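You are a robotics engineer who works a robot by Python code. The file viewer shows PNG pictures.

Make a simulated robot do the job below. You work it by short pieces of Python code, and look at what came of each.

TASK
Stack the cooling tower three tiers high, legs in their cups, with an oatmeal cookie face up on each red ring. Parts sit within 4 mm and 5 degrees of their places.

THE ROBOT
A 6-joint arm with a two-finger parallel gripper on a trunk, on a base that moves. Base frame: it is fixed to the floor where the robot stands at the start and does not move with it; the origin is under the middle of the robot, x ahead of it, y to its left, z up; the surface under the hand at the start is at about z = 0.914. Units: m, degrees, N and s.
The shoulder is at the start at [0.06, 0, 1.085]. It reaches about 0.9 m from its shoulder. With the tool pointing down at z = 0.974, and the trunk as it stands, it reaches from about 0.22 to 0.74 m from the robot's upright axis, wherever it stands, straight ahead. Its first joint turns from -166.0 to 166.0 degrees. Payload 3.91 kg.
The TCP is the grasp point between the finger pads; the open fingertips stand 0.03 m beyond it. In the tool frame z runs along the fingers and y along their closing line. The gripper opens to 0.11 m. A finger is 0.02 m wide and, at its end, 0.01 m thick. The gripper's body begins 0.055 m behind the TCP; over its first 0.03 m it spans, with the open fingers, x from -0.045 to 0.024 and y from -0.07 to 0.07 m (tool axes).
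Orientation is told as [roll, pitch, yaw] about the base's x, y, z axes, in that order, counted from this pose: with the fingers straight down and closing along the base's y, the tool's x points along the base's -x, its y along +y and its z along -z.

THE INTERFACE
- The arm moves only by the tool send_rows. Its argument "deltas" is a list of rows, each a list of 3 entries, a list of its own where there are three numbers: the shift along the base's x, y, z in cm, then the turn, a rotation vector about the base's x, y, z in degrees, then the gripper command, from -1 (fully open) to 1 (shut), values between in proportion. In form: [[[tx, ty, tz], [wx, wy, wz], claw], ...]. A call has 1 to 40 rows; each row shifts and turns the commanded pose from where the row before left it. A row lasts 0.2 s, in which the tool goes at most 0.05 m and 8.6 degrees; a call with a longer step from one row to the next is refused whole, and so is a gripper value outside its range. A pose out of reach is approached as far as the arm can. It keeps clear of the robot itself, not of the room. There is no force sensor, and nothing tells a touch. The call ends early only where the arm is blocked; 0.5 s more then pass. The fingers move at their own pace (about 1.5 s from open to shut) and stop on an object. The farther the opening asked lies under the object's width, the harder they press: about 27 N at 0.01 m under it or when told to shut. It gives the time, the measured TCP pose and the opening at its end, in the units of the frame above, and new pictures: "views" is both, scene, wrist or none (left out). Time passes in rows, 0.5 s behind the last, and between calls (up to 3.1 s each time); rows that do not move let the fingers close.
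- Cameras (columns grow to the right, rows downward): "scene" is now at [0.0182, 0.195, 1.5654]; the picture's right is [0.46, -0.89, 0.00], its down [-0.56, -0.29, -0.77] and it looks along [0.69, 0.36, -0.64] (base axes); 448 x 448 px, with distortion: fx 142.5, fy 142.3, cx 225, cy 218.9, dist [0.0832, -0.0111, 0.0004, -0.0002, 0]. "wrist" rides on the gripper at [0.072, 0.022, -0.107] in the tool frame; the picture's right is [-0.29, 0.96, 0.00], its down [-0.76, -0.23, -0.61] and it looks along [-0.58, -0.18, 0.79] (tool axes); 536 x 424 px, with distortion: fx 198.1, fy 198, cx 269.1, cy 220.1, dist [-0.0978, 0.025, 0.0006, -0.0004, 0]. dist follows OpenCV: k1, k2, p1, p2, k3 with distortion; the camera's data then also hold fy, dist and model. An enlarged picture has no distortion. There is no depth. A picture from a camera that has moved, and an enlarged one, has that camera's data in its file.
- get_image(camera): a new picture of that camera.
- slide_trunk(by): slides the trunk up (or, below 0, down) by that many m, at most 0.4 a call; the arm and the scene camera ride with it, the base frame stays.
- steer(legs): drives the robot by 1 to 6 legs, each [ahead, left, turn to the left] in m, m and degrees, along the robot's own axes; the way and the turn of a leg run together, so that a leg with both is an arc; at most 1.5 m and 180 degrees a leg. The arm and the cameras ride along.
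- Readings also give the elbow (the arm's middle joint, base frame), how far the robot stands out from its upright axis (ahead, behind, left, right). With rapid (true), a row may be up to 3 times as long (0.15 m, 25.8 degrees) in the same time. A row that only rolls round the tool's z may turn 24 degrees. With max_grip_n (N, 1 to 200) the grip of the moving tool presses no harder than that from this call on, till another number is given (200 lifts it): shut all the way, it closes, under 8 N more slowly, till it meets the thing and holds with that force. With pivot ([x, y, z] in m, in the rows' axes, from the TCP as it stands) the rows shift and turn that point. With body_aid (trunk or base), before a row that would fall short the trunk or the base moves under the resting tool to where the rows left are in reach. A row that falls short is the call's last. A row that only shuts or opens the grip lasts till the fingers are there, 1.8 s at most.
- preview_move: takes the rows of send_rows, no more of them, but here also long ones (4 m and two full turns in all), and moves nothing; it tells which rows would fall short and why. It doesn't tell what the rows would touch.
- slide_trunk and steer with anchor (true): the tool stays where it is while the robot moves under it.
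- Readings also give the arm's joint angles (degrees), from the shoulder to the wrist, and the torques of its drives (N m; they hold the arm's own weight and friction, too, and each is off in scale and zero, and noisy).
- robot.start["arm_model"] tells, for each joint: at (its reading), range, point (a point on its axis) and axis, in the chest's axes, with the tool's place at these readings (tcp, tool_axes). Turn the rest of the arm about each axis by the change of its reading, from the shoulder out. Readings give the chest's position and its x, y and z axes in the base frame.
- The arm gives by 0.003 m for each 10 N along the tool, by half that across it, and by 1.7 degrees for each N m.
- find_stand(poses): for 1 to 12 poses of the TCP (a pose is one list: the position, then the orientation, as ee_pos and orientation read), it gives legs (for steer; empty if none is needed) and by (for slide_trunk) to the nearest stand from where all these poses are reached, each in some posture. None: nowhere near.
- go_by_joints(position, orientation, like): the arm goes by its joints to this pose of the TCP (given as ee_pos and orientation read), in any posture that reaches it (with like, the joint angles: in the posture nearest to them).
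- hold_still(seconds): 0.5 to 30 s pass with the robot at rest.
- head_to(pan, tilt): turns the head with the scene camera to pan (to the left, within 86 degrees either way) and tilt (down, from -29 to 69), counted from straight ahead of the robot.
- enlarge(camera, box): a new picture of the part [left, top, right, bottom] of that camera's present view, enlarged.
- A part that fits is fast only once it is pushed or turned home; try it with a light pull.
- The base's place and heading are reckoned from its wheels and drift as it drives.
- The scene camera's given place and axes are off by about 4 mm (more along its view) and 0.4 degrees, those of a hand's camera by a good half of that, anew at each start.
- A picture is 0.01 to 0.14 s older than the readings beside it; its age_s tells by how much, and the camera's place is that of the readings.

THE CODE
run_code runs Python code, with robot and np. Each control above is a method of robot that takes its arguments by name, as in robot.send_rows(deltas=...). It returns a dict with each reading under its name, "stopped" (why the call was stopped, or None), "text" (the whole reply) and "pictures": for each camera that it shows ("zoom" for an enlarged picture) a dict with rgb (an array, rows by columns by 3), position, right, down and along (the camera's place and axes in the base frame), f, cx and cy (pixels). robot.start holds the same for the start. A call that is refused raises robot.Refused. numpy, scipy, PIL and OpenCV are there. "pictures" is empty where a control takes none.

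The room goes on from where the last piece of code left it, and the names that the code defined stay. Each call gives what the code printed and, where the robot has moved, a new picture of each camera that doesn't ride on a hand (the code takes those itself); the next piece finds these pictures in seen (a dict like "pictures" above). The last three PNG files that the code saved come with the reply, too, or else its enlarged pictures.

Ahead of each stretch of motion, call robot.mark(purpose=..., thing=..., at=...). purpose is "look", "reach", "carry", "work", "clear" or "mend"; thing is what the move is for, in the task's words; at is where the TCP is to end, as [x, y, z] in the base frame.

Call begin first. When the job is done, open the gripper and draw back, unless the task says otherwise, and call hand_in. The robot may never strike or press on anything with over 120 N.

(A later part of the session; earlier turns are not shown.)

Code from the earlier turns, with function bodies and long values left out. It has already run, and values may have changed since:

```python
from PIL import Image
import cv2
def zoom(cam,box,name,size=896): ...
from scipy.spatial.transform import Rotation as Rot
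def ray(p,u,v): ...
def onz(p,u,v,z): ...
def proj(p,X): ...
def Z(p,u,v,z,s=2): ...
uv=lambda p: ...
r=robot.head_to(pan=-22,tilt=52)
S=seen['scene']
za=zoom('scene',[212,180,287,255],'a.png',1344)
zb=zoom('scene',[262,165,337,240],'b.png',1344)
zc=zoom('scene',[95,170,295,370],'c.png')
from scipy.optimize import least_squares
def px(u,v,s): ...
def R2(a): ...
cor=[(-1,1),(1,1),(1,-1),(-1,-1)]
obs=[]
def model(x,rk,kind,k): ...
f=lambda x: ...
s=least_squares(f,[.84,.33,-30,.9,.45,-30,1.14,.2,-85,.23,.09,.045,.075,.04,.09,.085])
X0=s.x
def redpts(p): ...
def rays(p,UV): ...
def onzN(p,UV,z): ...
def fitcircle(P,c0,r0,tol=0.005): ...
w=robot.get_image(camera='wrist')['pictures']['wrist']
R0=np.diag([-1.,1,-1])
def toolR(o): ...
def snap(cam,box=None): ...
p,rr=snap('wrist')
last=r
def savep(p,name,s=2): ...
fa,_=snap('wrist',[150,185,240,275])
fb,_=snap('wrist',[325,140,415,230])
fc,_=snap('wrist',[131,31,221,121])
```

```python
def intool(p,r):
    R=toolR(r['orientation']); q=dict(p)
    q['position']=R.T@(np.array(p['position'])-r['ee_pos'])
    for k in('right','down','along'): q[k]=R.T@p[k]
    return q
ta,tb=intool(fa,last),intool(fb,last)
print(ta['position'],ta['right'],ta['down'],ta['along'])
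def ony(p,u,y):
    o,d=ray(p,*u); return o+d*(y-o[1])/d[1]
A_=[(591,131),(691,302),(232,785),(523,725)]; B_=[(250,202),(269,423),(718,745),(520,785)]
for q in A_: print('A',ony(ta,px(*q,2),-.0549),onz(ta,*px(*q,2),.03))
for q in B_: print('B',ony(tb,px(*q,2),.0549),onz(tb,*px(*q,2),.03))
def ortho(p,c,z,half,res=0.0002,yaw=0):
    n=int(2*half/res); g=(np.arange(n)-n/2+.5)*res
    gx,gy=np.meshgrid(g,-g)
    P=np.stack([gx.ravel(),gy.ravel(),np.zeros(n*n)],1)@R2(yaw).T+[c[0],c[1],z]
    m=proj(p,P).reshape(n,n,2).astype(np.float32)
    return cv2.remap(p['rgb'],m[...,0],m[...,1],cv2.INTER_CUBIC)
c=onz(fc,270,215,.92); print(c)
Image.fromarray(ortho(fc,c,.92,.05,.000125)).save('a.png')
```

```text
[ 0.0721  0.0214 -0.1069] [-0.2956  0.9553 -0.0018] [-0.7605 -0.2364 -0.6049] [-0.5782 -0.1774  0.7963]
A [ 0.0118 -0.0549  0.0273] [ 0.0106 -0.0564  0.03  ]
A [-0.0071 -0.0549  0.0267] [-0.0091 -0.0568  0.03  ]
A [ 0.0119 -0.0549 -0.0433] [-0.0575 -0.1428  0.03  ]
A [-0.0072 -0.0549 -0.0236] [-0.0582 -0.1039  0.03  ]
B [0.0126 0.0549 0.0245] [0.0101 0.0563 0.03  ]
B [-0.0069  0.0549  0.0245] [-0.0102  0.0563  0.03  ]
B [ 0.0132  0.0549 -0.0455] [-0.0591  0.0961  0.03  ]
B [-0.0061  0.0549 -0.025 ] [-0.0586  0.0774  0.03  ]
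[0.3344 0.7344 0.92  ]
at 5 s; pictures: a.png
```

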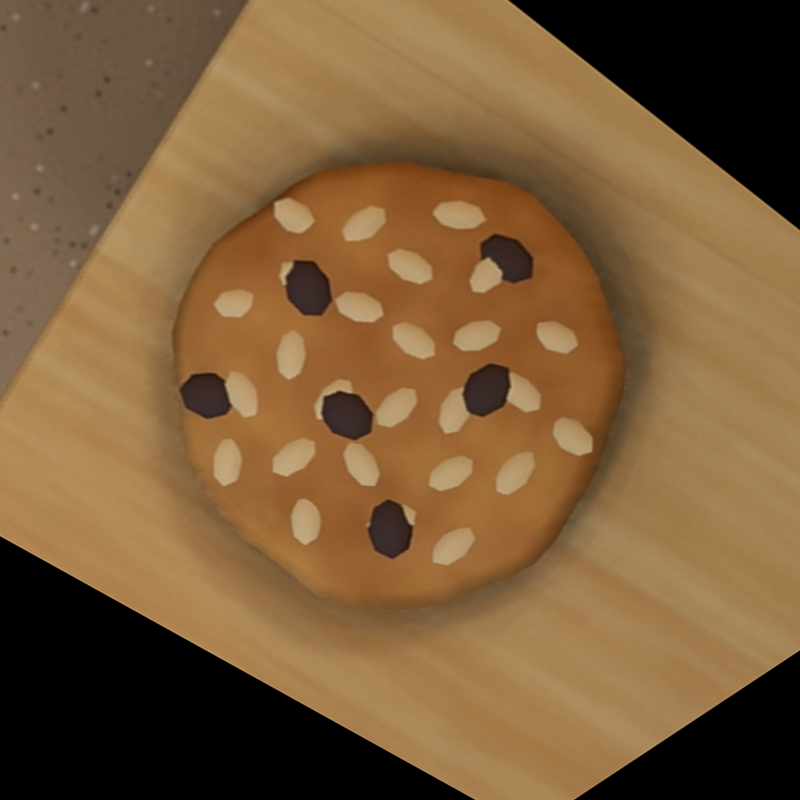

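```python
from scipy.spatial.transform import Slerp
from scipy import ndimage as ndi
LOG=[]
def claw(g): return float(np.clip(1-2*g/0.11,-1,1))
def rounded(pts,rad):
    pts=[np.array(p,float) for p in pts]; out=[pts[0]]
    for i in range(1,len(pts)-1):
        a,b,c=pts[i-1:i+2]; la,lc=np.linalg.norm(b-a),np.linalg.norm(c-b)
        ra=min(rad,la*(0.75 if i==1 else .5)); rc=min(rad,lc*(0.75 if i==len(pts)-2 else .5))
        p0=b+(a-b)/la*ra; p2=b+(c-b)/lc*rc
        out+=list(np.linspace(out[-1],p0,40)[1:])
        out+=[(1-t)**2*p0+2*t*(1-t)*b+t*t*p2 for t in np.linspace(0,1,60)[1:]]
    out+=list(np.linspace(out[-1],pts[-1],60)[1:])
    return np.array(out)
def plan(p0,o0,pts,o1,c0,c1=None,vmax=0.045,acc=0.012,dec=0.010,rad=0.06,turn=(0,1),grip=(0,1),wmax=7.5):
    """rows along a rounded polyline; the turn and the grip change run over the given shares of the way"""
    C=rounded([p0]+list(pts),rad); s=np.r_[0,np.cumsum(np.linalg.norm(np.diff(C,axis=0),axis=1))]; L=s[-1]
    Ra,Rb=Rot.from_euler('xyz',o0,degrees=True),Rot.from_euler('xyz',o1,degrees=True)
    rv=(Rb*Ra.inv()).as_rotvec(degrees=True); ang=np.linalg.norm(rv)
    if c1 is None: c1=c0
    def sm(x,ab):
        x=np.clip((x-ab[0])/(ab[1]-ab[0]),0,1); return .5*x+.5*x*x*(3-2*x)
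    for n in range(2,80):
        k=np.arange(n); v=np.minimum(np.minimum((k+.6)*acc,(n-k-.4)*dec),vmax)
        if v.sum()<L: continue
        si=np.r_[0,np.cumsum(v)]/v.sum(); fr=sm(si,turn)
        if np.max(np.diff(fr))*ang<=wmax: break
    P=np.stack([np.interp(si*L,s,C[:,j]) for j in range(3)],1); g=sm(si,grip)
    return [[[float(x) for x in (P[i+1]-P[i])*100],[float(x) for x in rv*(fr[i+1]-fr[i])],float(c0+(c1-c0)*g[i+1])] for i in range(n)]
def send(rows,**kw):
    global last
    r=robot.send_rows(deltas=rows,**kw); last=r; LOG.append({k:v for k,v in r.items() if k!='pictures'})
    print('rows',len(rows),'t',r['t'],'pos',r['ee_pos'],'ori',r['orientation'],'gap',r['finger_gap'],'stopped',r['stopped'])
    print('  q',r['joint angles'],'tau',r['joint torques'])
    known=('t:','ee_pos','orientation','finger_gap','joint','elbow','trunk travel','robot x','stands out','chest','head pan')
    for l in r['text'].splitlines():
        if not l.startswith(known): print('  !!',l)
    return r
def wz(X,half=60):
    """enlarged wrist picture round the base-frame point X, with the readings attached"""
    w,_=snap('wrist'); u,v=proj(w,X)[0]; hx=half*536/424
    u=np.clip(u,hx,535-hx); v=np.clip(v,half,423-half)
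    p,_=snap('wrist',[u-hx,v-half,u+hx,v+half]); p['ee']=np.array(last['ee_pos']); p['ori']=np.array(last['orientation']); return p
fc['ee']=np.array(last['ee_pos']); fc['ori']=np.array(last['orientation'])
W0=[wz([0.3344,0.7344,.92],80), wz([0.44,0.80,.914],100)]
tgt=[0.3344,0.7344,0.984]
rows=plan(last['ee_pos'],last['orientation'],[[0.3344,0.7344,1.04],tgt],[0,0,68],-1,claw(0.08),turn=(0,.85))
print(robot.preview_move(deltas=rows)['text'])
robot.mark(purpose='reach',thing='oatmeal cookie',at=[0.3344,0.7344,0.946])
send(rows)
h1=wz([0.3344,0.7344,.92],60); savep(h1,'a.png')
w,_=snap('wrist'); savep(w,'b.png')
```

```text
every row is in reach
rows 10 t 7.5 pos [0.3342, 0.7327, 0.986] ori [0.1, 0.2, 68.0] gap 0.0806 stopped None
  q [-48.7, 60.4, 0.0, 41.6, 0.1, 78.0, 39.7] tau [-0.52, -23.12, -1.11, -6.62, -0.15, -0.05, 0.07]
at 8 s; pictures: scene, a.png, b.png
```

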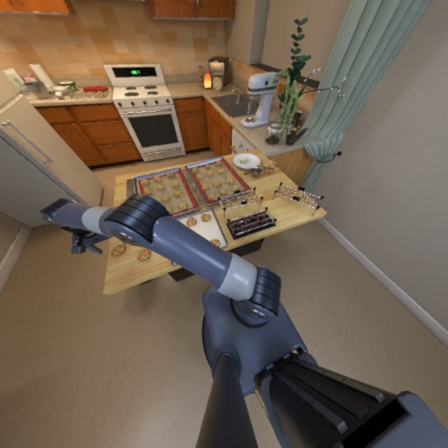

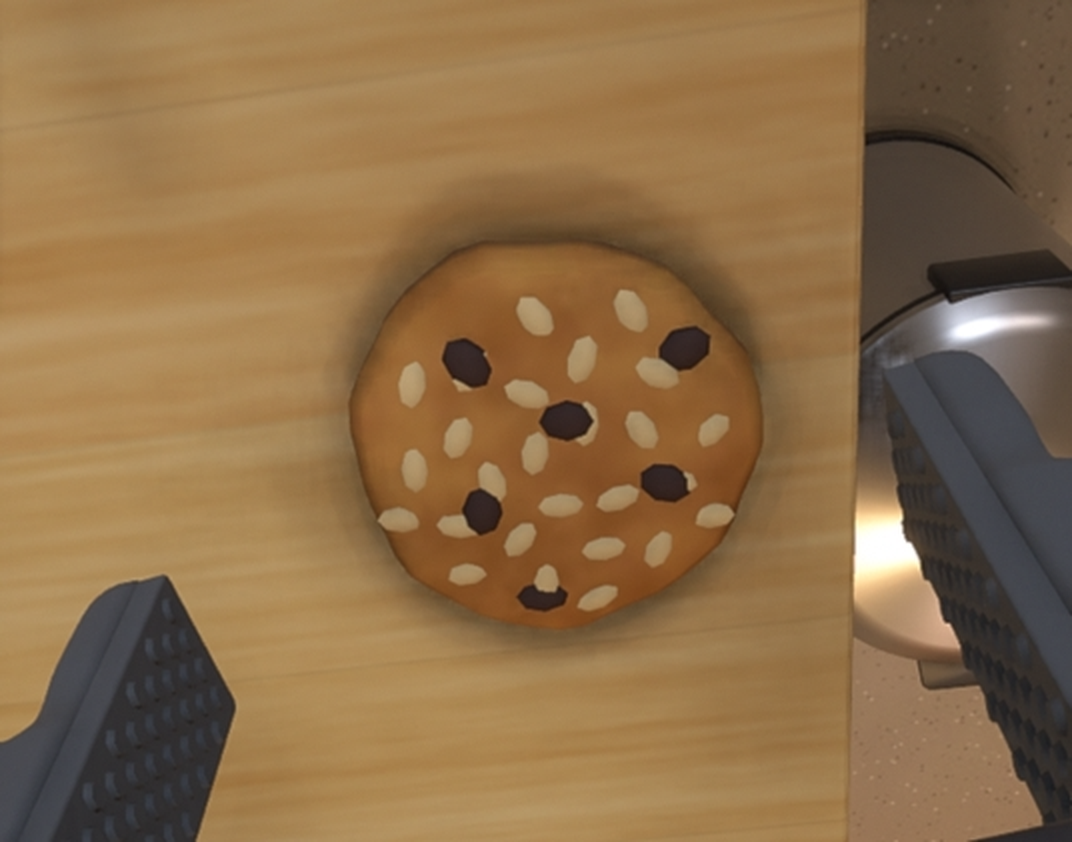

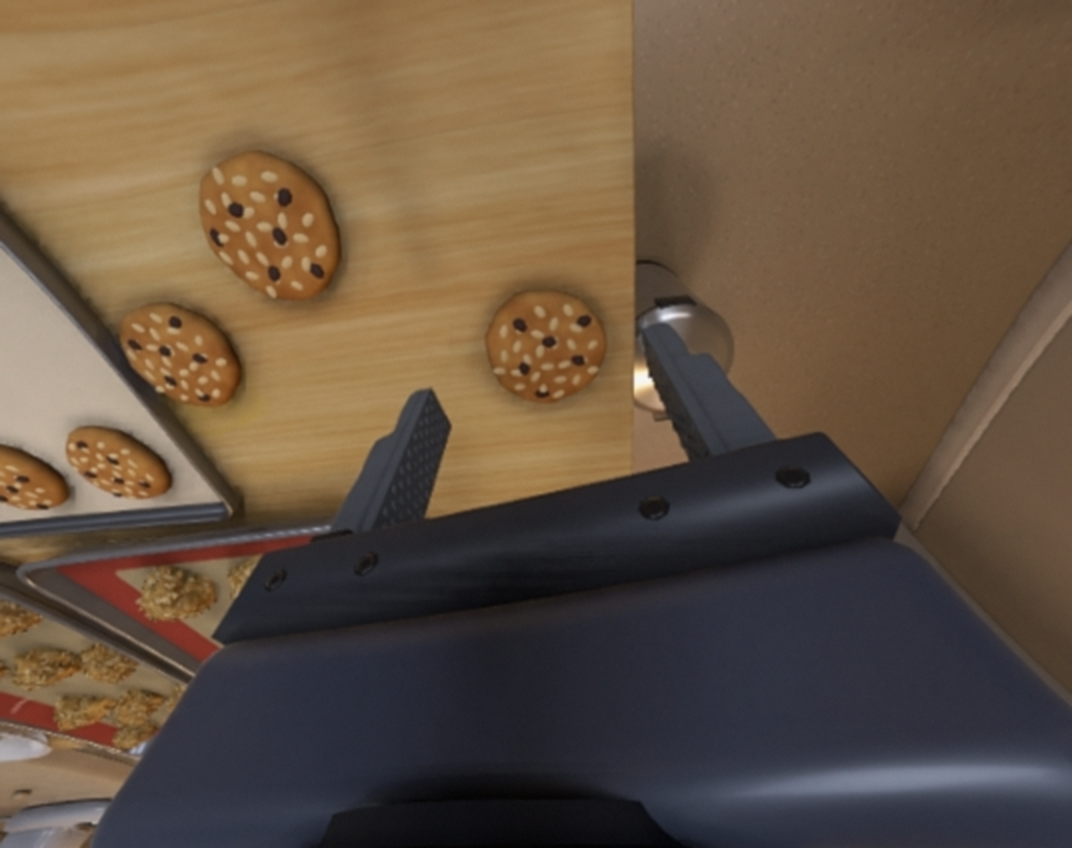

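```python
def tri(obs):
    A=np.zeros((3,3));b=np.zeros(3);L=[]
    for p,u in obs:
        o,d=ray(p,*u);M=np.eye(3)-np.outer(d,d);A+=M;b+=M@o;L.append((M,o))
    X=np.linalg.solve(A,b); return X,max(np.linalg.norm(M@(X-o)) for M,o in L)
a_=[(505,232),(611,246),(568,297),(373,308),(513,335),(441,388),(395,432),(650,403),(728,418),(579,497),(641,495),(540,543),(638,565),(697,575),(485,594),(643,641),(387,509),(750,539)]
b_=[(535,315),(631,310),(582,358),(412,384),(527,393),(458,437),(414,469),(642,429),(714,429),(560,504),(618,497),(520,538),(604,547),(658,548),(467,574),(598,597),(399,519),(715,515)]
for a,b in list(zip(a_,b_))[::2]: print(*tri([(fc,px(*a,2)),(h1,px(*b,2))]))
th1=intool(h1,last); print(th1['position'],th1['right'],th1['down'],th1['along'])
for q in [(165,575),(236,706),(884,370)]: print(onz(th1,*px(*q,2),.03))
print(h1['position'],fc['position'])
# table plane by photo-consistency
def ncc(a,b,m=None):
    f=lambda x:(lambda g:ndi.gaussian_filter(g,1)-ndi.gaussian_filter(g,10))(x.astype(float).mean(2))
    a,b=f(a),f(b); a=a[20:-20,20:-20];b=b[20:-20,20:-20]; return (a*b).sum()/np.sqrt((a*a).sum()*(b*b).sum())
h1b=wz([0.39,0.73,.914],90)
for c in ([0.385,0.725],[0.335,0.675],[0.40,0.76]):
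    print(c,[(round(z,3),round(ncc(ortho(W0[0],c,z,.022),ortho(h1b,c,z,.022)),2)) for z in np.arange(.904,.925,.002)])
Image.fromarray(np.hstack([ortho(W0[0],[.37,.72],.914,.08,.00025),ortho(h1b,[.37,.72],.914,.08,.00025)])).save('a.png')
```

```text
[0.3233 0.7196 0.9257] 0.00018760845757464123
[0.322  0.7275 0.9263] 0.00023219635820446817
[0.3303 0.7266 0.9266] 0.00026375763388593543
[0.3491 0.7255 0.9259] 0.0002683322613081461
[0.3144 0.7464 0.9255] 0.0002795258170308941
[0.33   0.7459 0.9266] 0.00030852508884293657
[0.3361 0.7508 0.9265] 0.00030762663058626086
[0.354  0.7422 0.9261] 0.0003128368339055391
[0.3561 0.73   0.9251] 0.00032312777271936976
[ 0.0724  0.0218 -0.1062] [-0.2906  0.9568  0.0004] [-0.7573 -0.2297 -0.6112] [-0.5848 -0.1779  0.7915]
[ 0.0095 -0.0419  0.03  ]
[-0.0102 -0.0418  0.03  ]
[0.0099 0.0418 0.03  ]
[0.2872 0.674  1.0925] [0.3704 0.731  1.1939]
[0.385, 0.725] [(np.float64(0.904), np.float64(-0.07)), (np.float64(0.906), np.float64(0.02)), (np.float64(0.908), np.float64(0.01)), (np.float64(0.91), np.float64(-0.07)), (np.float64(0.912), np.float64(-0.15)), (np.float64(0.914), np.float64(0.01)), (np.float64(0.916), np.float64(0.23)), (np.float64(0.918), np.float64(0.1)), (np.float64(0.92), np.float64(-0.03)), (np.float64(0.922), np.float64(-0.02)), (np.float64(0.924), np.float64(-0.0))]
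[0.335, 0.675] [(np.float64(0.904), np.float64(0.11)), (np.float64(0.906), np.float64(0.09)), (np.float64(0.908), np.float64(0.09)), (np.float64(0.91), np.float64(0.06)), (np.float64(0.912), np.float64(0.01)), (np.float64(0.914), np.float64(-0.05)), (np.float64(0.916), np.float64(-0.07)), (np.float64(0.918), np.float64(-0.06)), (np.float64(0.92), np.float64(-0.04)), (np.float64(0.922), np.float64(-0.02)), (np.float64(0.924), np.float64(-0.0))]
[0.4, 0.76] [(np.float64(0.904), np.float64(-0.04)), (np.float64(0.906), np.float64(0.06)), (np.float64(0.908), np.float64(0.05)), (np.float64(0.91), np.float64(-0.08)), (np.float64(0.912), np.float64(-0.21)), (np.float64(0.914), np.float64(-0.11)), (np.float64(0.916), np.float64(0.2)), (np.float64(0.918), np.float64(0.2)), (np.float64(0.92), np.float64(-0.11)), (np.float64(0.922), np.float64(-0.18)), (np.float64(0.924), np.float64(-0.0))]
at 8 s; pictures: a.png
```

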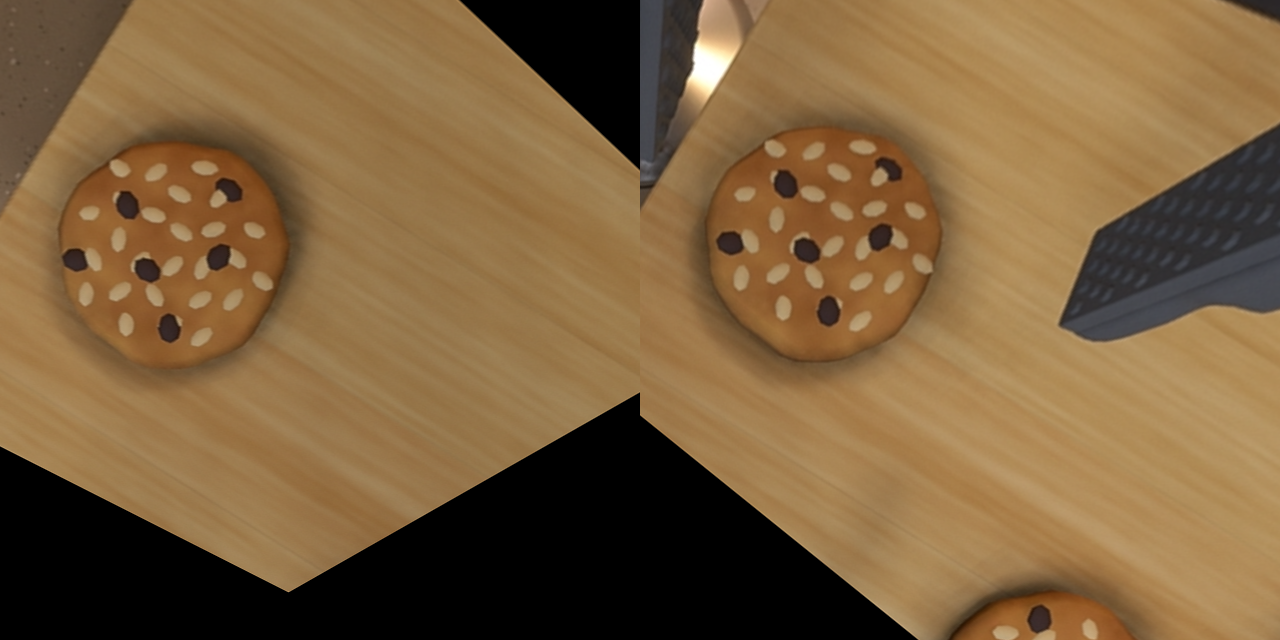

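```python
def cookiefit(p,c,z,show=None,excl=None,r0=0.028):
    res=.0002; half=.045; im=ortho(p,c,z,half,res); f=ndi.gaussian_filter(im.astype(float),(1,1,0))
    rg=f[...,0]/(f[...,1]+1); rb=f[...,0]/(f[...,2]+1)
    n=im.shape[0]; yy,xx=np.mgrid[:n,:n]; rr=np.hypot(xx-n/2,yy-n/2)*res
    t=np.percentile(rg[rr<.02],60)
    m=(rg>1+(t-1)*0.72)&(rg<t*1.35)&(f[...,0]>50)
    m=ndi.binary_opening(m,iterations=2)|(rr<.015)
    lab,_=ndi.label(m); m=ndi.binary_fill_holes(lab==lab[n//2,n//2])
    cs,_=cv2.findContours(m.astype(np.uint8),cv2.RETR_EXTERNAL,cv2.CHAIN_APPROX_NONE); q=max(cs,key=len)[:,0,:]
    P=np.stack([c[0]+(q[:,0]-n/2+.5)*res,c[1]-(q[:,1]-n/2+.5)*res],1)
    x=np.array([c[0],c[1],r0])
    for fs in (.002,.0008): x=least_squares(lambda x:np.hypot(*(P-x[:2]).T)-x[2],x,loss='cauchy',f_scale=fs).x
    v=im.copy(); v[q[:,1],q[:,0]]=(0,255,0)
    cv2.circle(v,(int((x[0]-c[0])/res+n/2),int(-(x[1]-c[1])/res+n/2)),int(x[2]/res),(0,0,255),1)
    if show is not None: show.append(v)
    return x
sh=[]
print(cookiefit(h1,[.334,.734],.919,sh),cookiefit(fc,[.334,.734],.919,sh))
c2=wz([.39,.62,.92],60); c3=wz([.478,.62,.92],50)
print(cookiefit(c2,[.39,.622],.919,sh),cookiefit(c3,[.478,.622],.919,sh))
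Image.fromarray(np.vstack([np.hstack(sh[:2]),np.hstack(sh[2:])])).save('a.png')
```

```text
[0.3344 0.7377 0.0286] [0.3342 0.7368 0.028 ]
[0.388  0.6245 0.0287] [0.4778 0.6234 0.0295]
at 8 s; pictures: a.png
```

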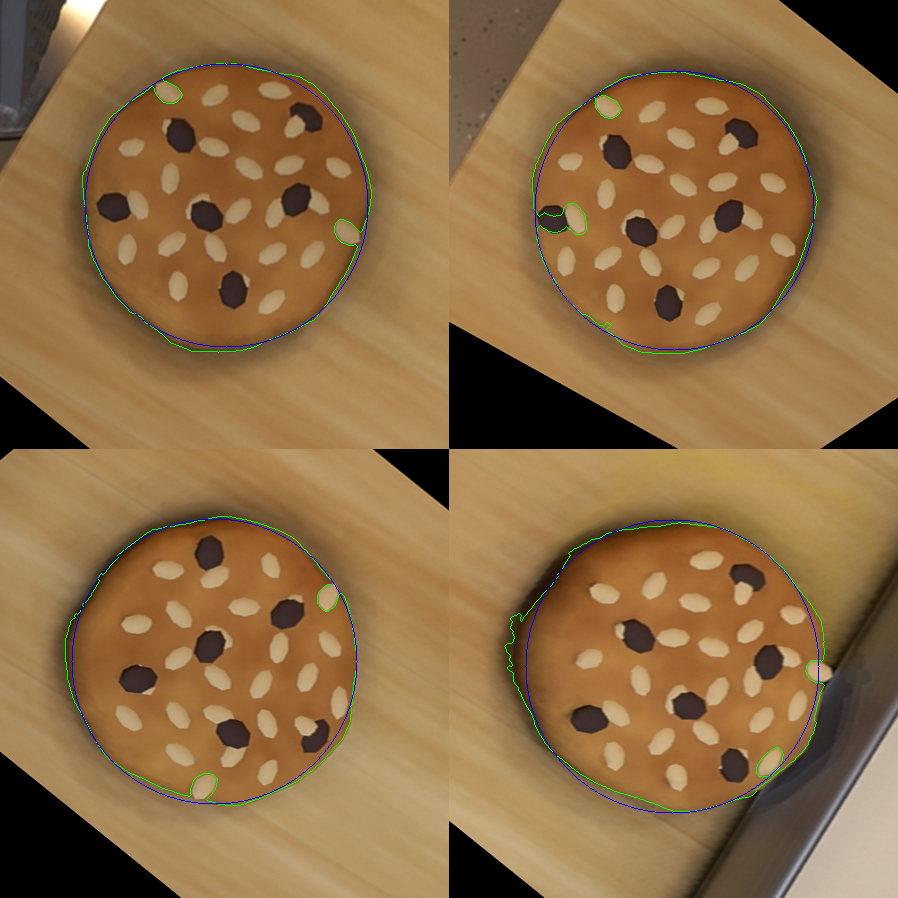

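```python
def line(tgt,c0,c1=None,o1=None,**kw):
    o0=[0,0,last['orientation'][2]]
    k=dict(acc=.008,dec=.004,vmax=.03); k.update(kw)
    return plan(last['ee_pos'],o0,[tgt],o0 if o1 is None else o1,c0,c1,**k)
send(line([0.3342,0.7371,0.9470],claw(.08),claw(.072)))
g1=wz([0.3344,0.7371,.92],60); savep(g1,'a.png')
sh=[]; print(cookiefit(g1,[.334,.737],.920,sh),cookiefit(h1,[.334,.737],.920))
t_=intool(g1,last); print(t_['position'],t_['right'],t_['down'],t_['along'])
```

```text
rows 6 t 9.0 pos [0.3347, 0.7372, 0.9478] ori [0.3, 0.0, 67.8] gap 0.0718 stopped None
  q [-48.5, 63.5, 0.0, 42.4, 0.3, 73.9, 39.4] tau [0.02, -23.4, -0.96, -6.98, -0.16, -0.1, 0.04]
[0.3338 0.7384 0.0285] [0.3341 0.7374 0.0284]
[ 0.0712  0.022  -0.1058] [-0.2889  0.9573  0.0008] [-0.7604 -0.2291 -0.6077] [-0.5815 -0.1763  0.7941]
at 9 s; pictures: scene, a.png
```

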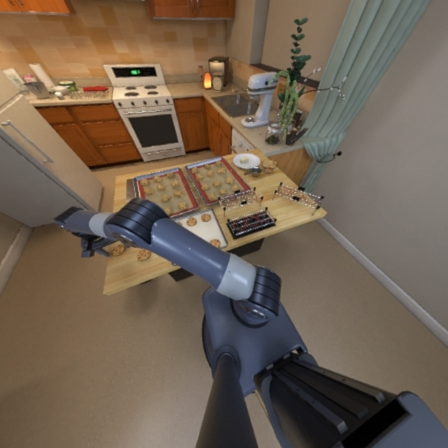

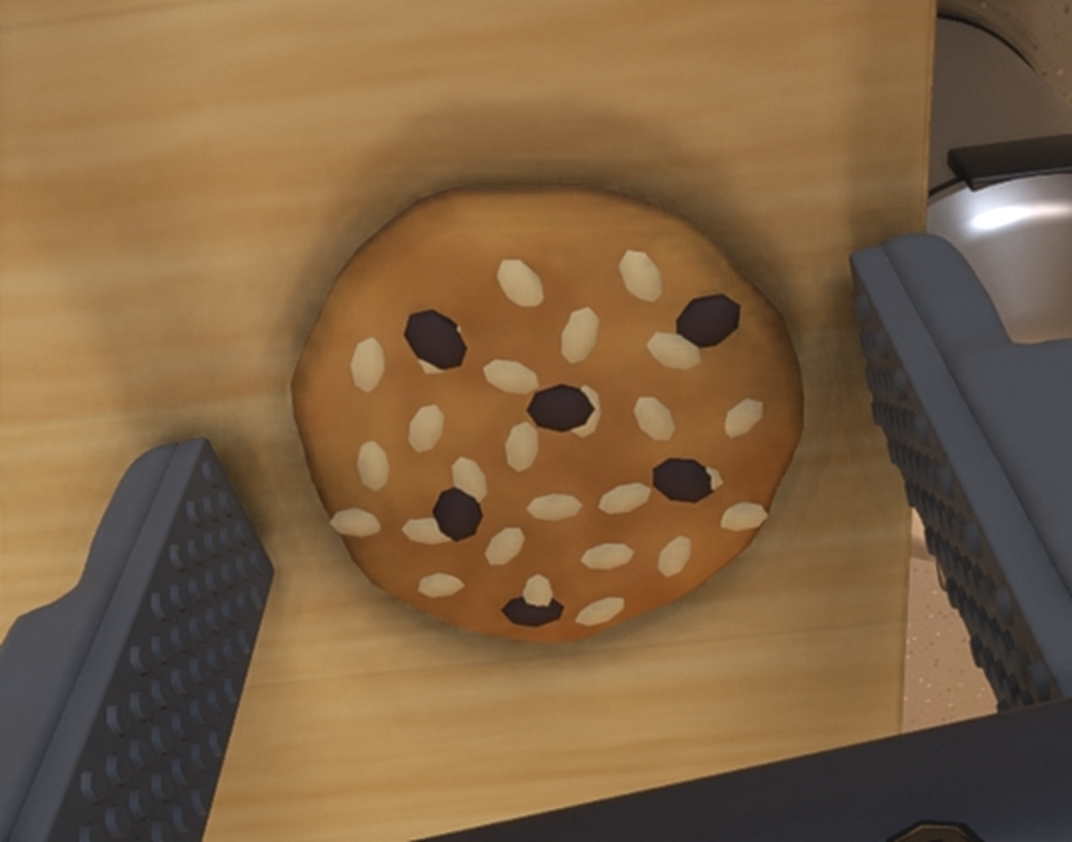

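```python
c_=[(520,282),(641,275),(580,334),(368,364),(511,376),(426,427),(373,465),(654,418),(743,417),(554,506),(624,498),(505,545),(608,556),(674,555),(441,584),(601,610),(355,521),(743,516)]
O=np.array([tri([(fc,px(*a,2)),(h1,px(*b,2))])[0] for a,b in zip(a_,b_)])
print(np.mean([tri([(fc,px(*a,2)),(g1,px(*b,2))])[0] for a,b in zip(a_,c_)],0),O.mean(0),np.mean([tri([(h1,px(*a,2)),(g1,px(*b,2))])[0] for a,b in zip(b_,c_)],0))
UV=np.array([px(*q,2) for q in c_])
s=least_squares(lambda x:(proj(g1,(O-O.mean(0))@R2(x[3]).T+O.mean(0)+x[:3])-UV).ravel(),np.zeros(4)); print(s.x,s.fun.std())
for q in [(205,437),(274,571),(849,256)]:
    print(onz(t_,*px(*q,2),.03),ony(t_,px(*q,2),np.sign(q[0]-500)*(.0359+.0015)),onz(g1,*px(*q,2),.9178))
print(g1['position'],g1['right'],g1['down'],g1['along'])
print(last['chest position'],last['chest axes'])
```

```text
[0.3336 0.738  0.9266] [0.3338 0.7377 0.926 ] [0.3323 0.7365 0.9303]
[-0.0004  0.0013 -0.0002 -0.0272] 0.29719016218985406
[ 0.0091 -0.0366  0.03  ] [ 0.0082 -0.0374  0.0319] [0.3649 0.715  0.9178]
[-0.0104 -0.0365  0.03  ] [-0.0116 -0.0374  0.032 ] [0.3722 0.733  0.9178]
[0.0093 0.0373 0.03  ] [0.0091 0.0374 0.0306] [0.2965 0.7428 0.9178]
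[0.288  0.6794 1.0537] [-0.7772  0.6292  0.0042] [0.5024 0.6163 0.6065] [ 0.3791  0.4734 -0.795 ]
[0.4932, 0.0876, 1.085] [[0.5162, 0.8565, -0.0008], [-0.8565, 0.5162, -0.0017], [-0.001, 0.0015, 1.0]]
at 9 s; pictures: none, as the robot has not moved
```

```python
send([[[0,0,-0.1],[0,0,0],claw(.06)],[[0,0,0],[0,0,0],1]],max_grip_n=9)
g2=wz([0.3344,0.7371,.92],60); savep(g2,'a.png')
```

```text
rows 2 t 10.7 pos [0.3355, 0.7378, 0.9466] ori [0.0, 0.3, 67.9] gap 0.0555 stopped None
  q [-48.4, 63.8, 0.0, 41.9, 0.2, 74.4, 39.4] tau [0.02, -23.67, -0.74, -6.8, -0.07, -0.08, 0.04]
at 11 s; pictures: scene, a.png
```

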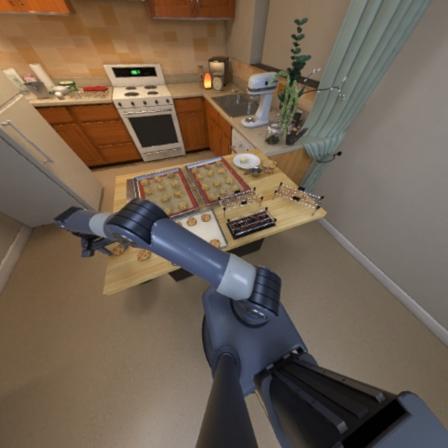

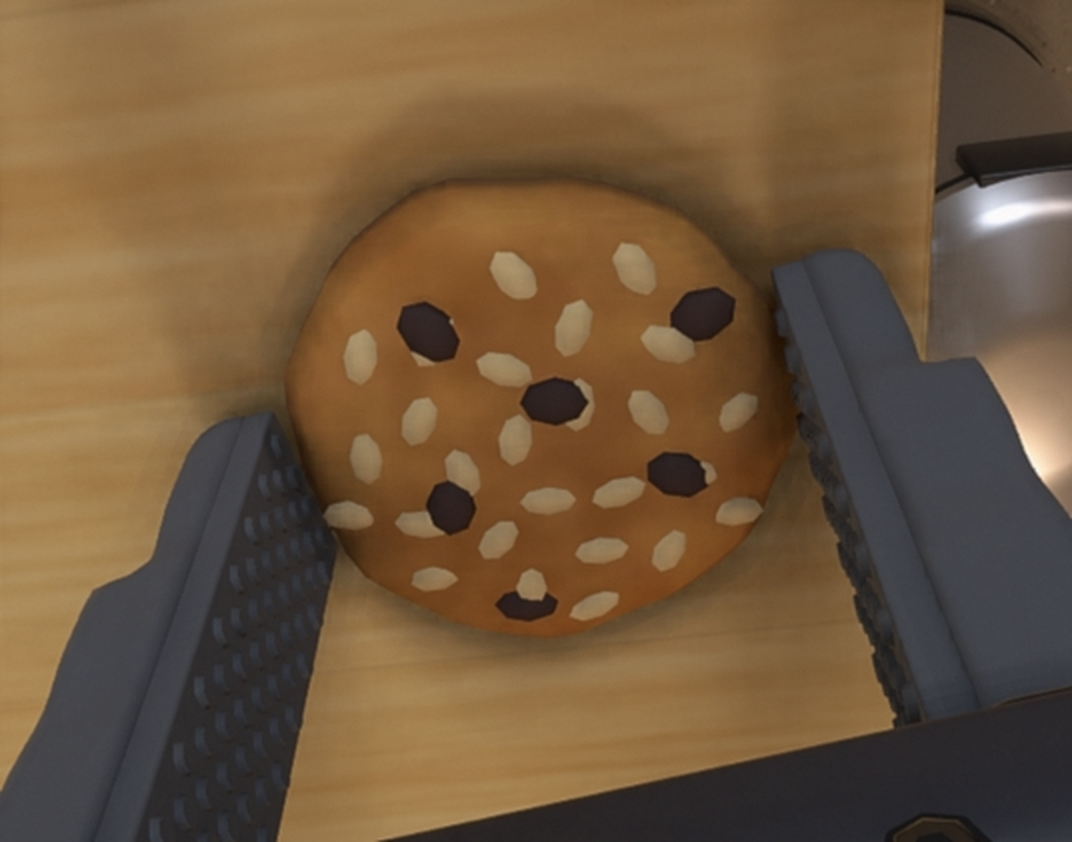

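```python
def cur(): return np.array(last['ee_pos']),[0,0,last['orientation'][2]]
p0,o0=cur()
tgt=[0.834,0.320,1.005]
rows=plan(p0,o0,[[p0[0],p0[1],1.03],[tgt[0],tgt[1],1.04],tgt],[0,0,58.3],1,turn=(.1,.9))
print(robot.preview_move(deltas=rows)['text'])
robot.mark(purpose='carry',thing='oatmeal cookie',at=[0.834,0.320,0.979])
send(rows)
h2=wz([0.834,0.320,.96],60); savep(h2,'a.png')
h2w=wz([0.834,0.320,.95],150); savep(h2w,'b.png')
w,_=snap('wrist'); savep(w,'c.png')
```

```text
every row is in reach
rows 21 t 15.8 pos [0.8326, 0.3207, 1.0054] ori [0.0, 0.1, 58.2] gap 0.0555 stopped None
  q [28.3, 21.6, 0.0, 105.0, 0.1, 53.4, -27.6] tau [-0.34, -10.98, -1.0, -5.04, -0.15, -0.1, 0.1]
at 16 s; pictures: scene, a.png, b.png, c.png
```

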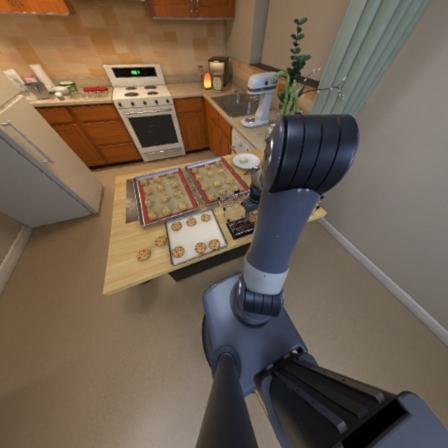

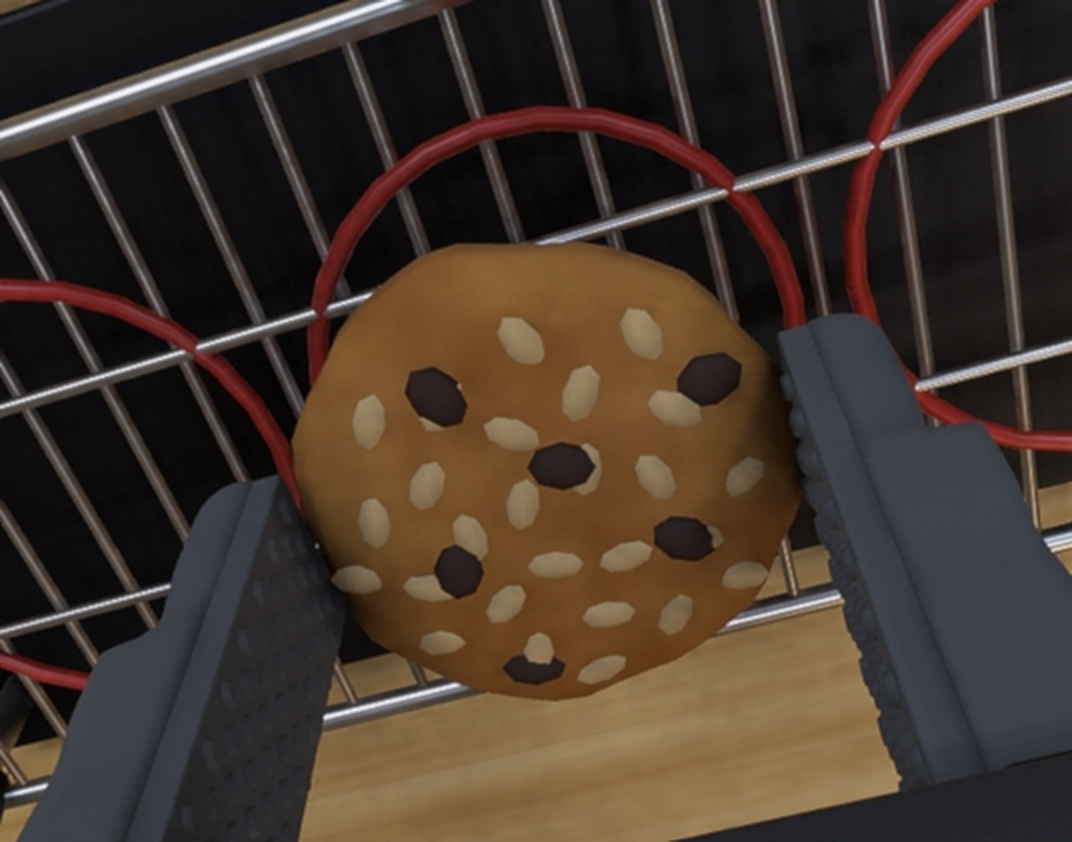

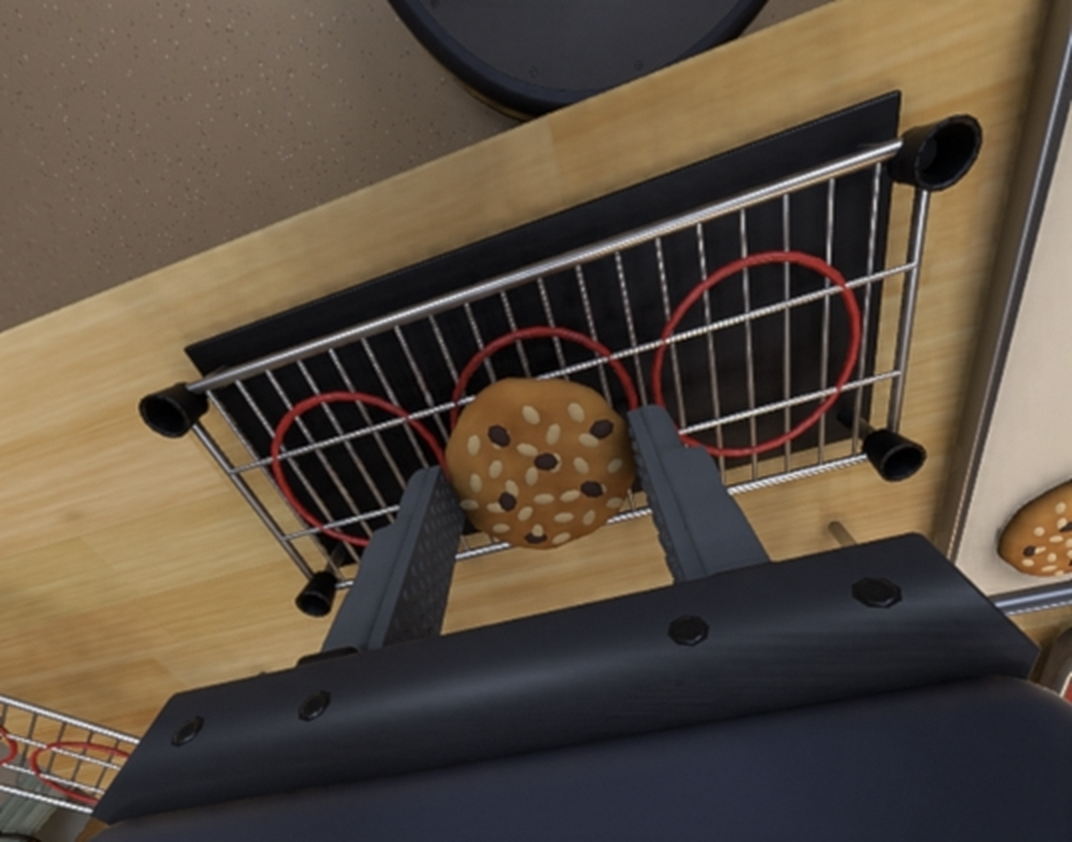

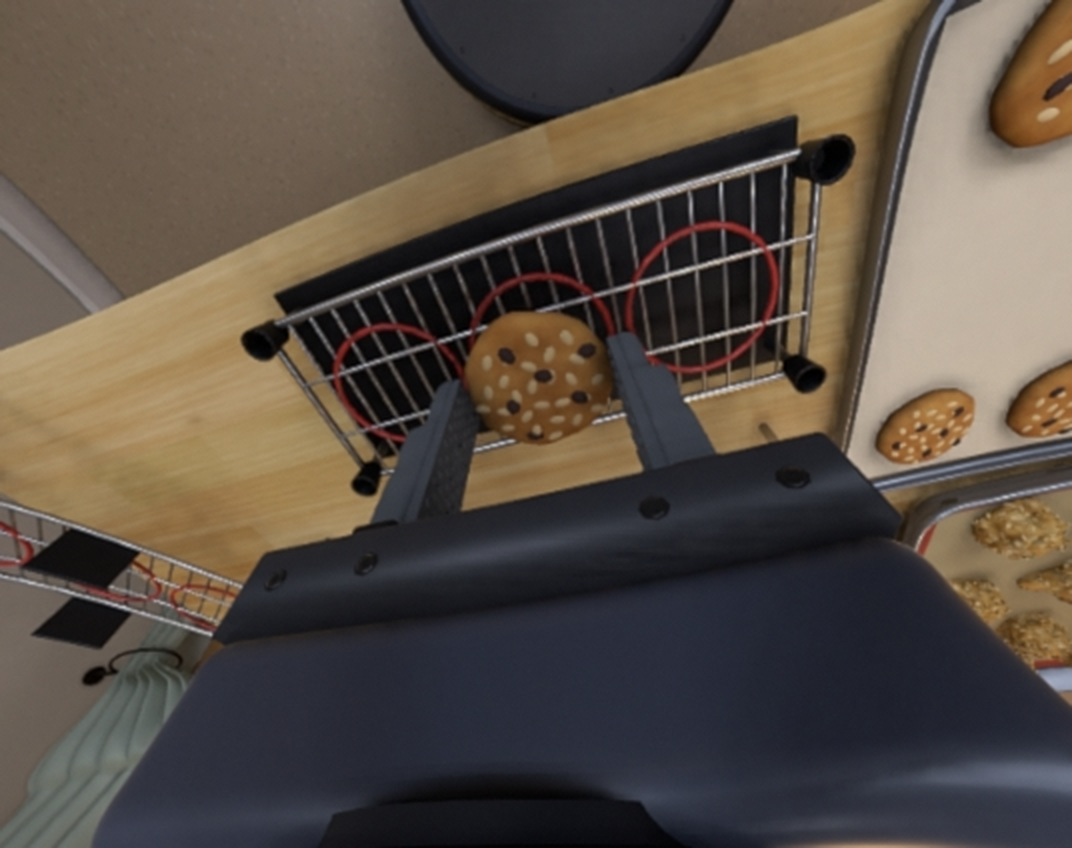

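```python
def redpts(p,k=2.3):
    im=p['rgb'].astype(float); m=(im[...,0]>k*im[...,1])&(im[...,0]>2.0*im[...,2])&(im[...,0]>60)&(im[...,1]<1.35*im[...,2]+4)
    v,u=np.nonzero(m); return np.stack([u,v],1).astype(float)
def ringfit(p,x0,free_z=True,sp=.0706,rad=.0311,tols=(.008,.004,.003)):
    UV=redpts(p); x=np.array(x0,float)
    def res(x,UV):
        Q=(onzN(p,UV,x[2])-[x[0],x[1],0])@R2(x[3])
        E=np.stack([np.hypot(Q[:,0]-d,Q[:,1])-rad for d in(-sp,0,sp)],1)
        return E[np.arange(len(E)),np.abs(E).argmin(1)]
    for t in tols:
        S_=UV[np.abs(res(x,UV))<t]
        if free_z: x=least_squares(lambda x:res(x,S_),x,x_scale=[1,1,1,300]).x
        else:
            y=least_squares(lambda y:res([y[0],y[1],x[2],y[2]],S_),x[[0,1,3]],x_scale=[1,1,300]).x; x=np.array([y[0],y[1],x[2],y[2]])
    e=res(x,S_); return x,len(S_),e.mean(),e.std()
print(ringfit(h2w,[.834,.320,.946,-31.7]))
for z in (.944,.946,.948):
    P=onzN(h2w,redpts(h2w),z); print(z,[fitcircle(P,np.array([.834,.320,0])+R2(-31.7)@[d,0,0],.031,.004)[0] for d in(-.0706,0,.0706)])
print('scene',ringfit(za,[.839,.322,.946,-31.7],False))
t_=intool(h2,last); print(t_['position'],t_['right'],t_['down'],t_['along'])
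sh=[]; ck=cookiefit(h2,last['ee_pos'],last['ee_pos'][2]-.0266,sh); print(ck,ck[:2]-last['ee_pos'][:2])
Image.fromarray(sh[0]).save('a.png')
Image.fromarray(ortho(h2w,[.834,.32],.946,.14,.00025,-31.7)).save('b.png')
zt=zoom('scene',[132,200,232,275],'c.png',1344)
```

```text
(array([  0.8301,   0.32  ,   0.9477, -31.5935]), 1960, np.float64(3.7849092782406848e-06), np.float64(0.0009294474707576289))
0.944 [array([0.7697, 0.3587, 0.0317]), array([0.8315, 0.3214, 0.0321]), array([0.8927, 0.2832, 0.0317])]
0.946 [array([0.7698, 0.3577, 0.0313]), array([0.8323, 0.3216, 0.033 ]), array([0.8913, 0.2831, 0.0313])]
0.948 [array([0.7699, 0.3566, 0.031 ]), array([0.8347, 0.3225, 0.0355]), array([0.8899, 0.2829, 0.0309])]
scene (array([  0.8393,   0.3217,   0.946 , -31.6573]), 1315, np.float64(-9.534101104965981e-05), np.float64(0.001211646054519354))
[ 0.0729  0.0214 -0.107 ] [-0.2885  0.9574 -0.0016] [-0.7596 -0.2299 -0.6084] [-0.5829 -0.1743  0.7936]
[0.8321 0.3198 0.0285] [-0.0005 -0.0009]
at 16 s; pictures: a.png, b.png, c.png
```

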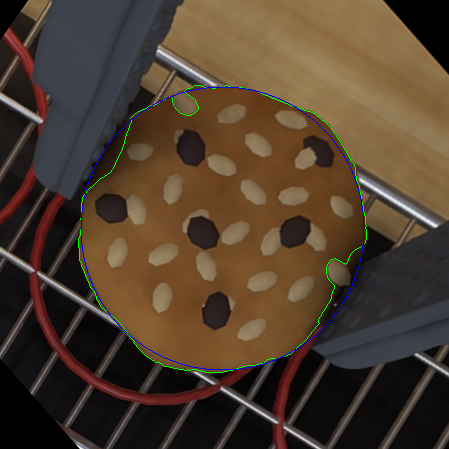

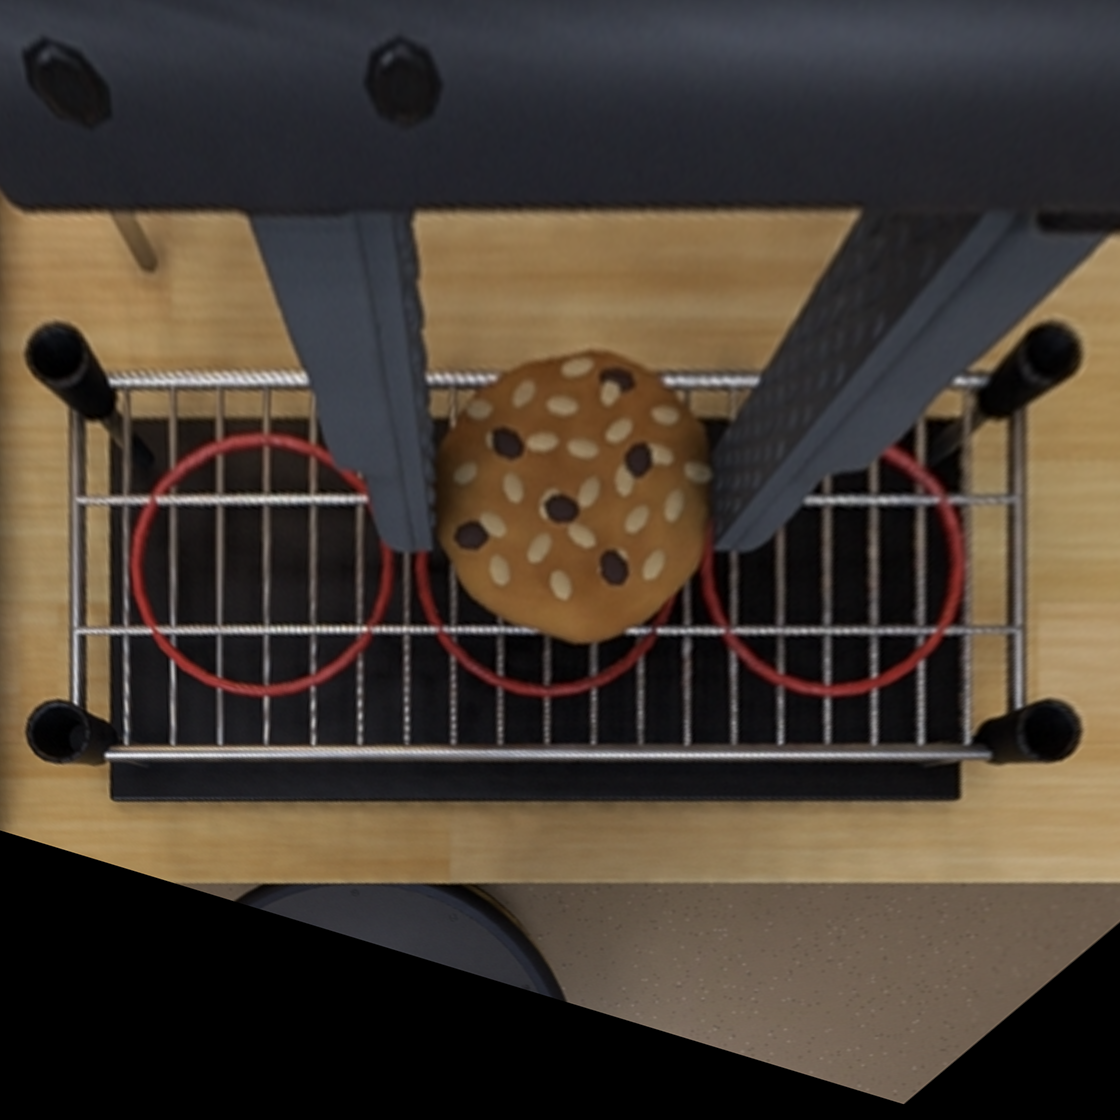

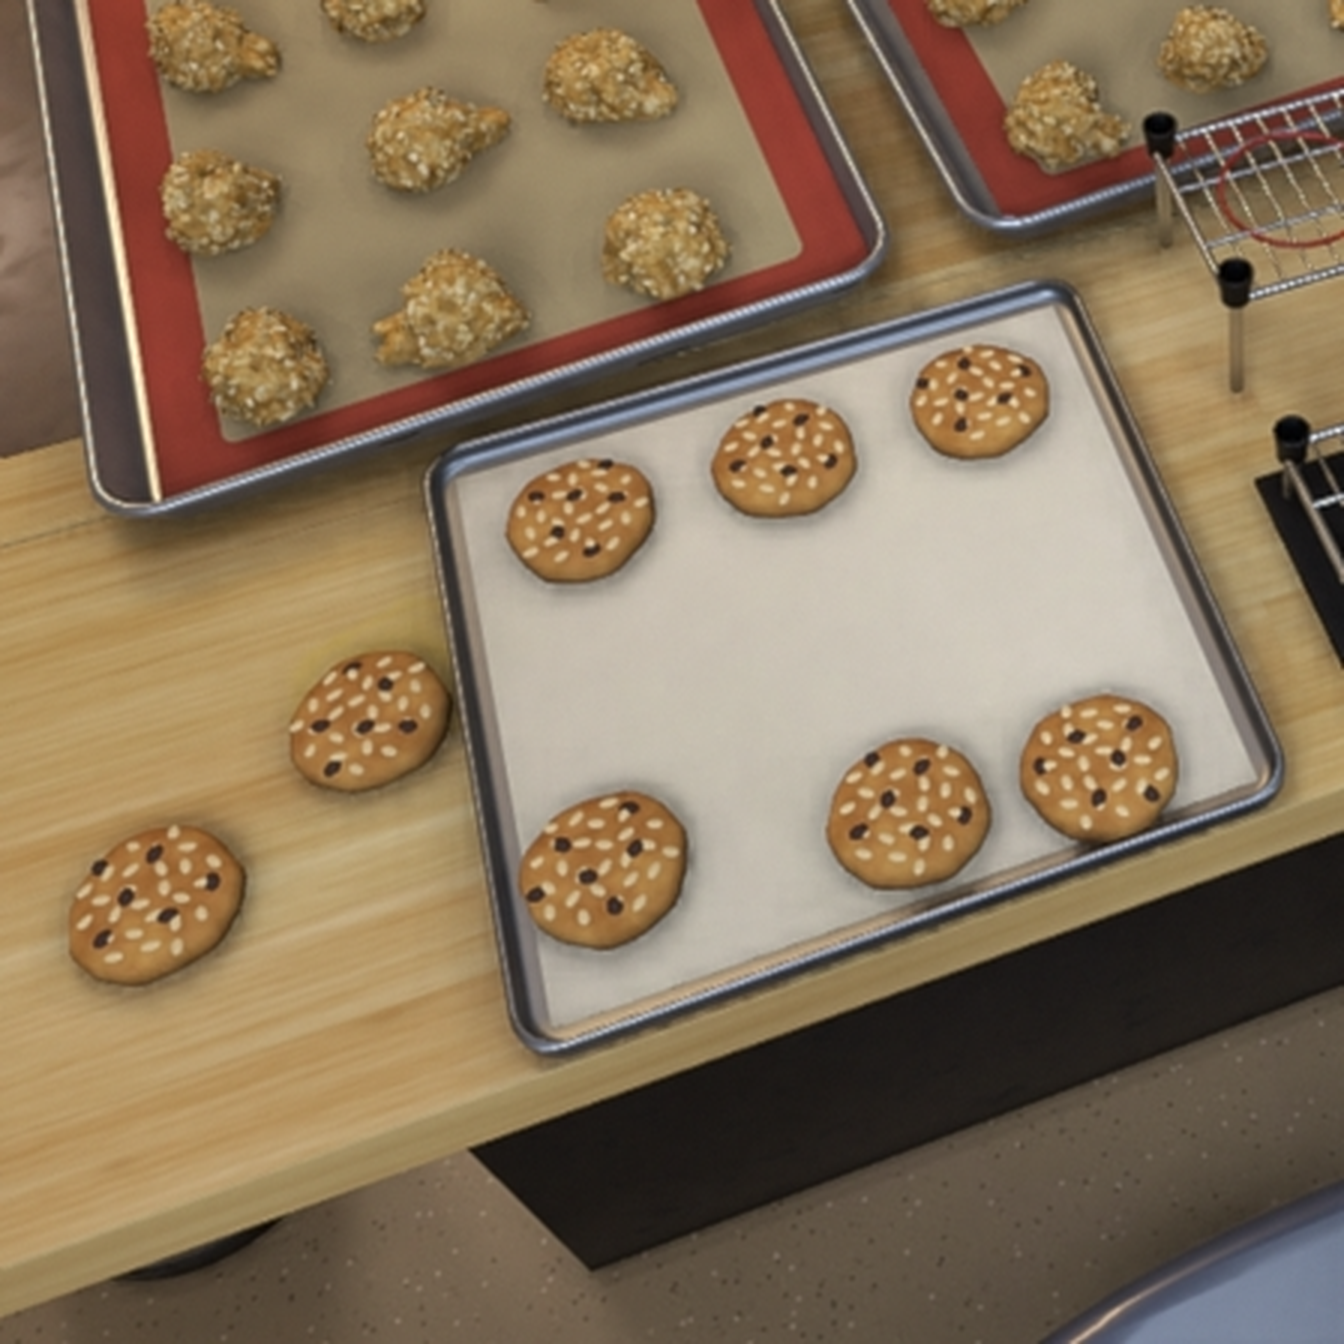

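```python
p0,_=cur()
send(line([p0[0]-.002,p0[1]+.0002,0.9803],1))
def placed(z,yaw,cx=(0.830,0.320)):
    pw=wz([cx[0],cx[1],z],170); x=ringfit(pw,[cx[0],cx[1],z,yaw]); print('rings',x); return pw,x[0]
pw,x=placed(.9477,-31.6)
h3=wz([0.830,0.320,.95],60); savep(h3,'a.png')
ck=cookiefit(h3,last['ee_pos'],last['ee_pos'][2]-.0266); print(ck,ck[:2]-x[:2])
```

```text
rows 5 t 17.2 pos [0.8314, 0.3193, 0.9799] ori [0.1, 0.1, 58.2] gap 0.0555 stopped None
  q [28.1, 24.4, 0.0, 106.7, 0.1, 49.0, -27.5] tau [-0.72, -11.05, -0.93, -5.04, -0.16, -0.13, 0.06]
rings (array([  0.8309,   0.32  ,   0.9475, -31.6108]), 1630, np.float64(-1.2068518650867278e-05), np.float64(0.0009704412136628962))
[0.8317 0.3203 0.0288] [0.0009 0.0003]
at 17 s; pictures: scene, a.png
```

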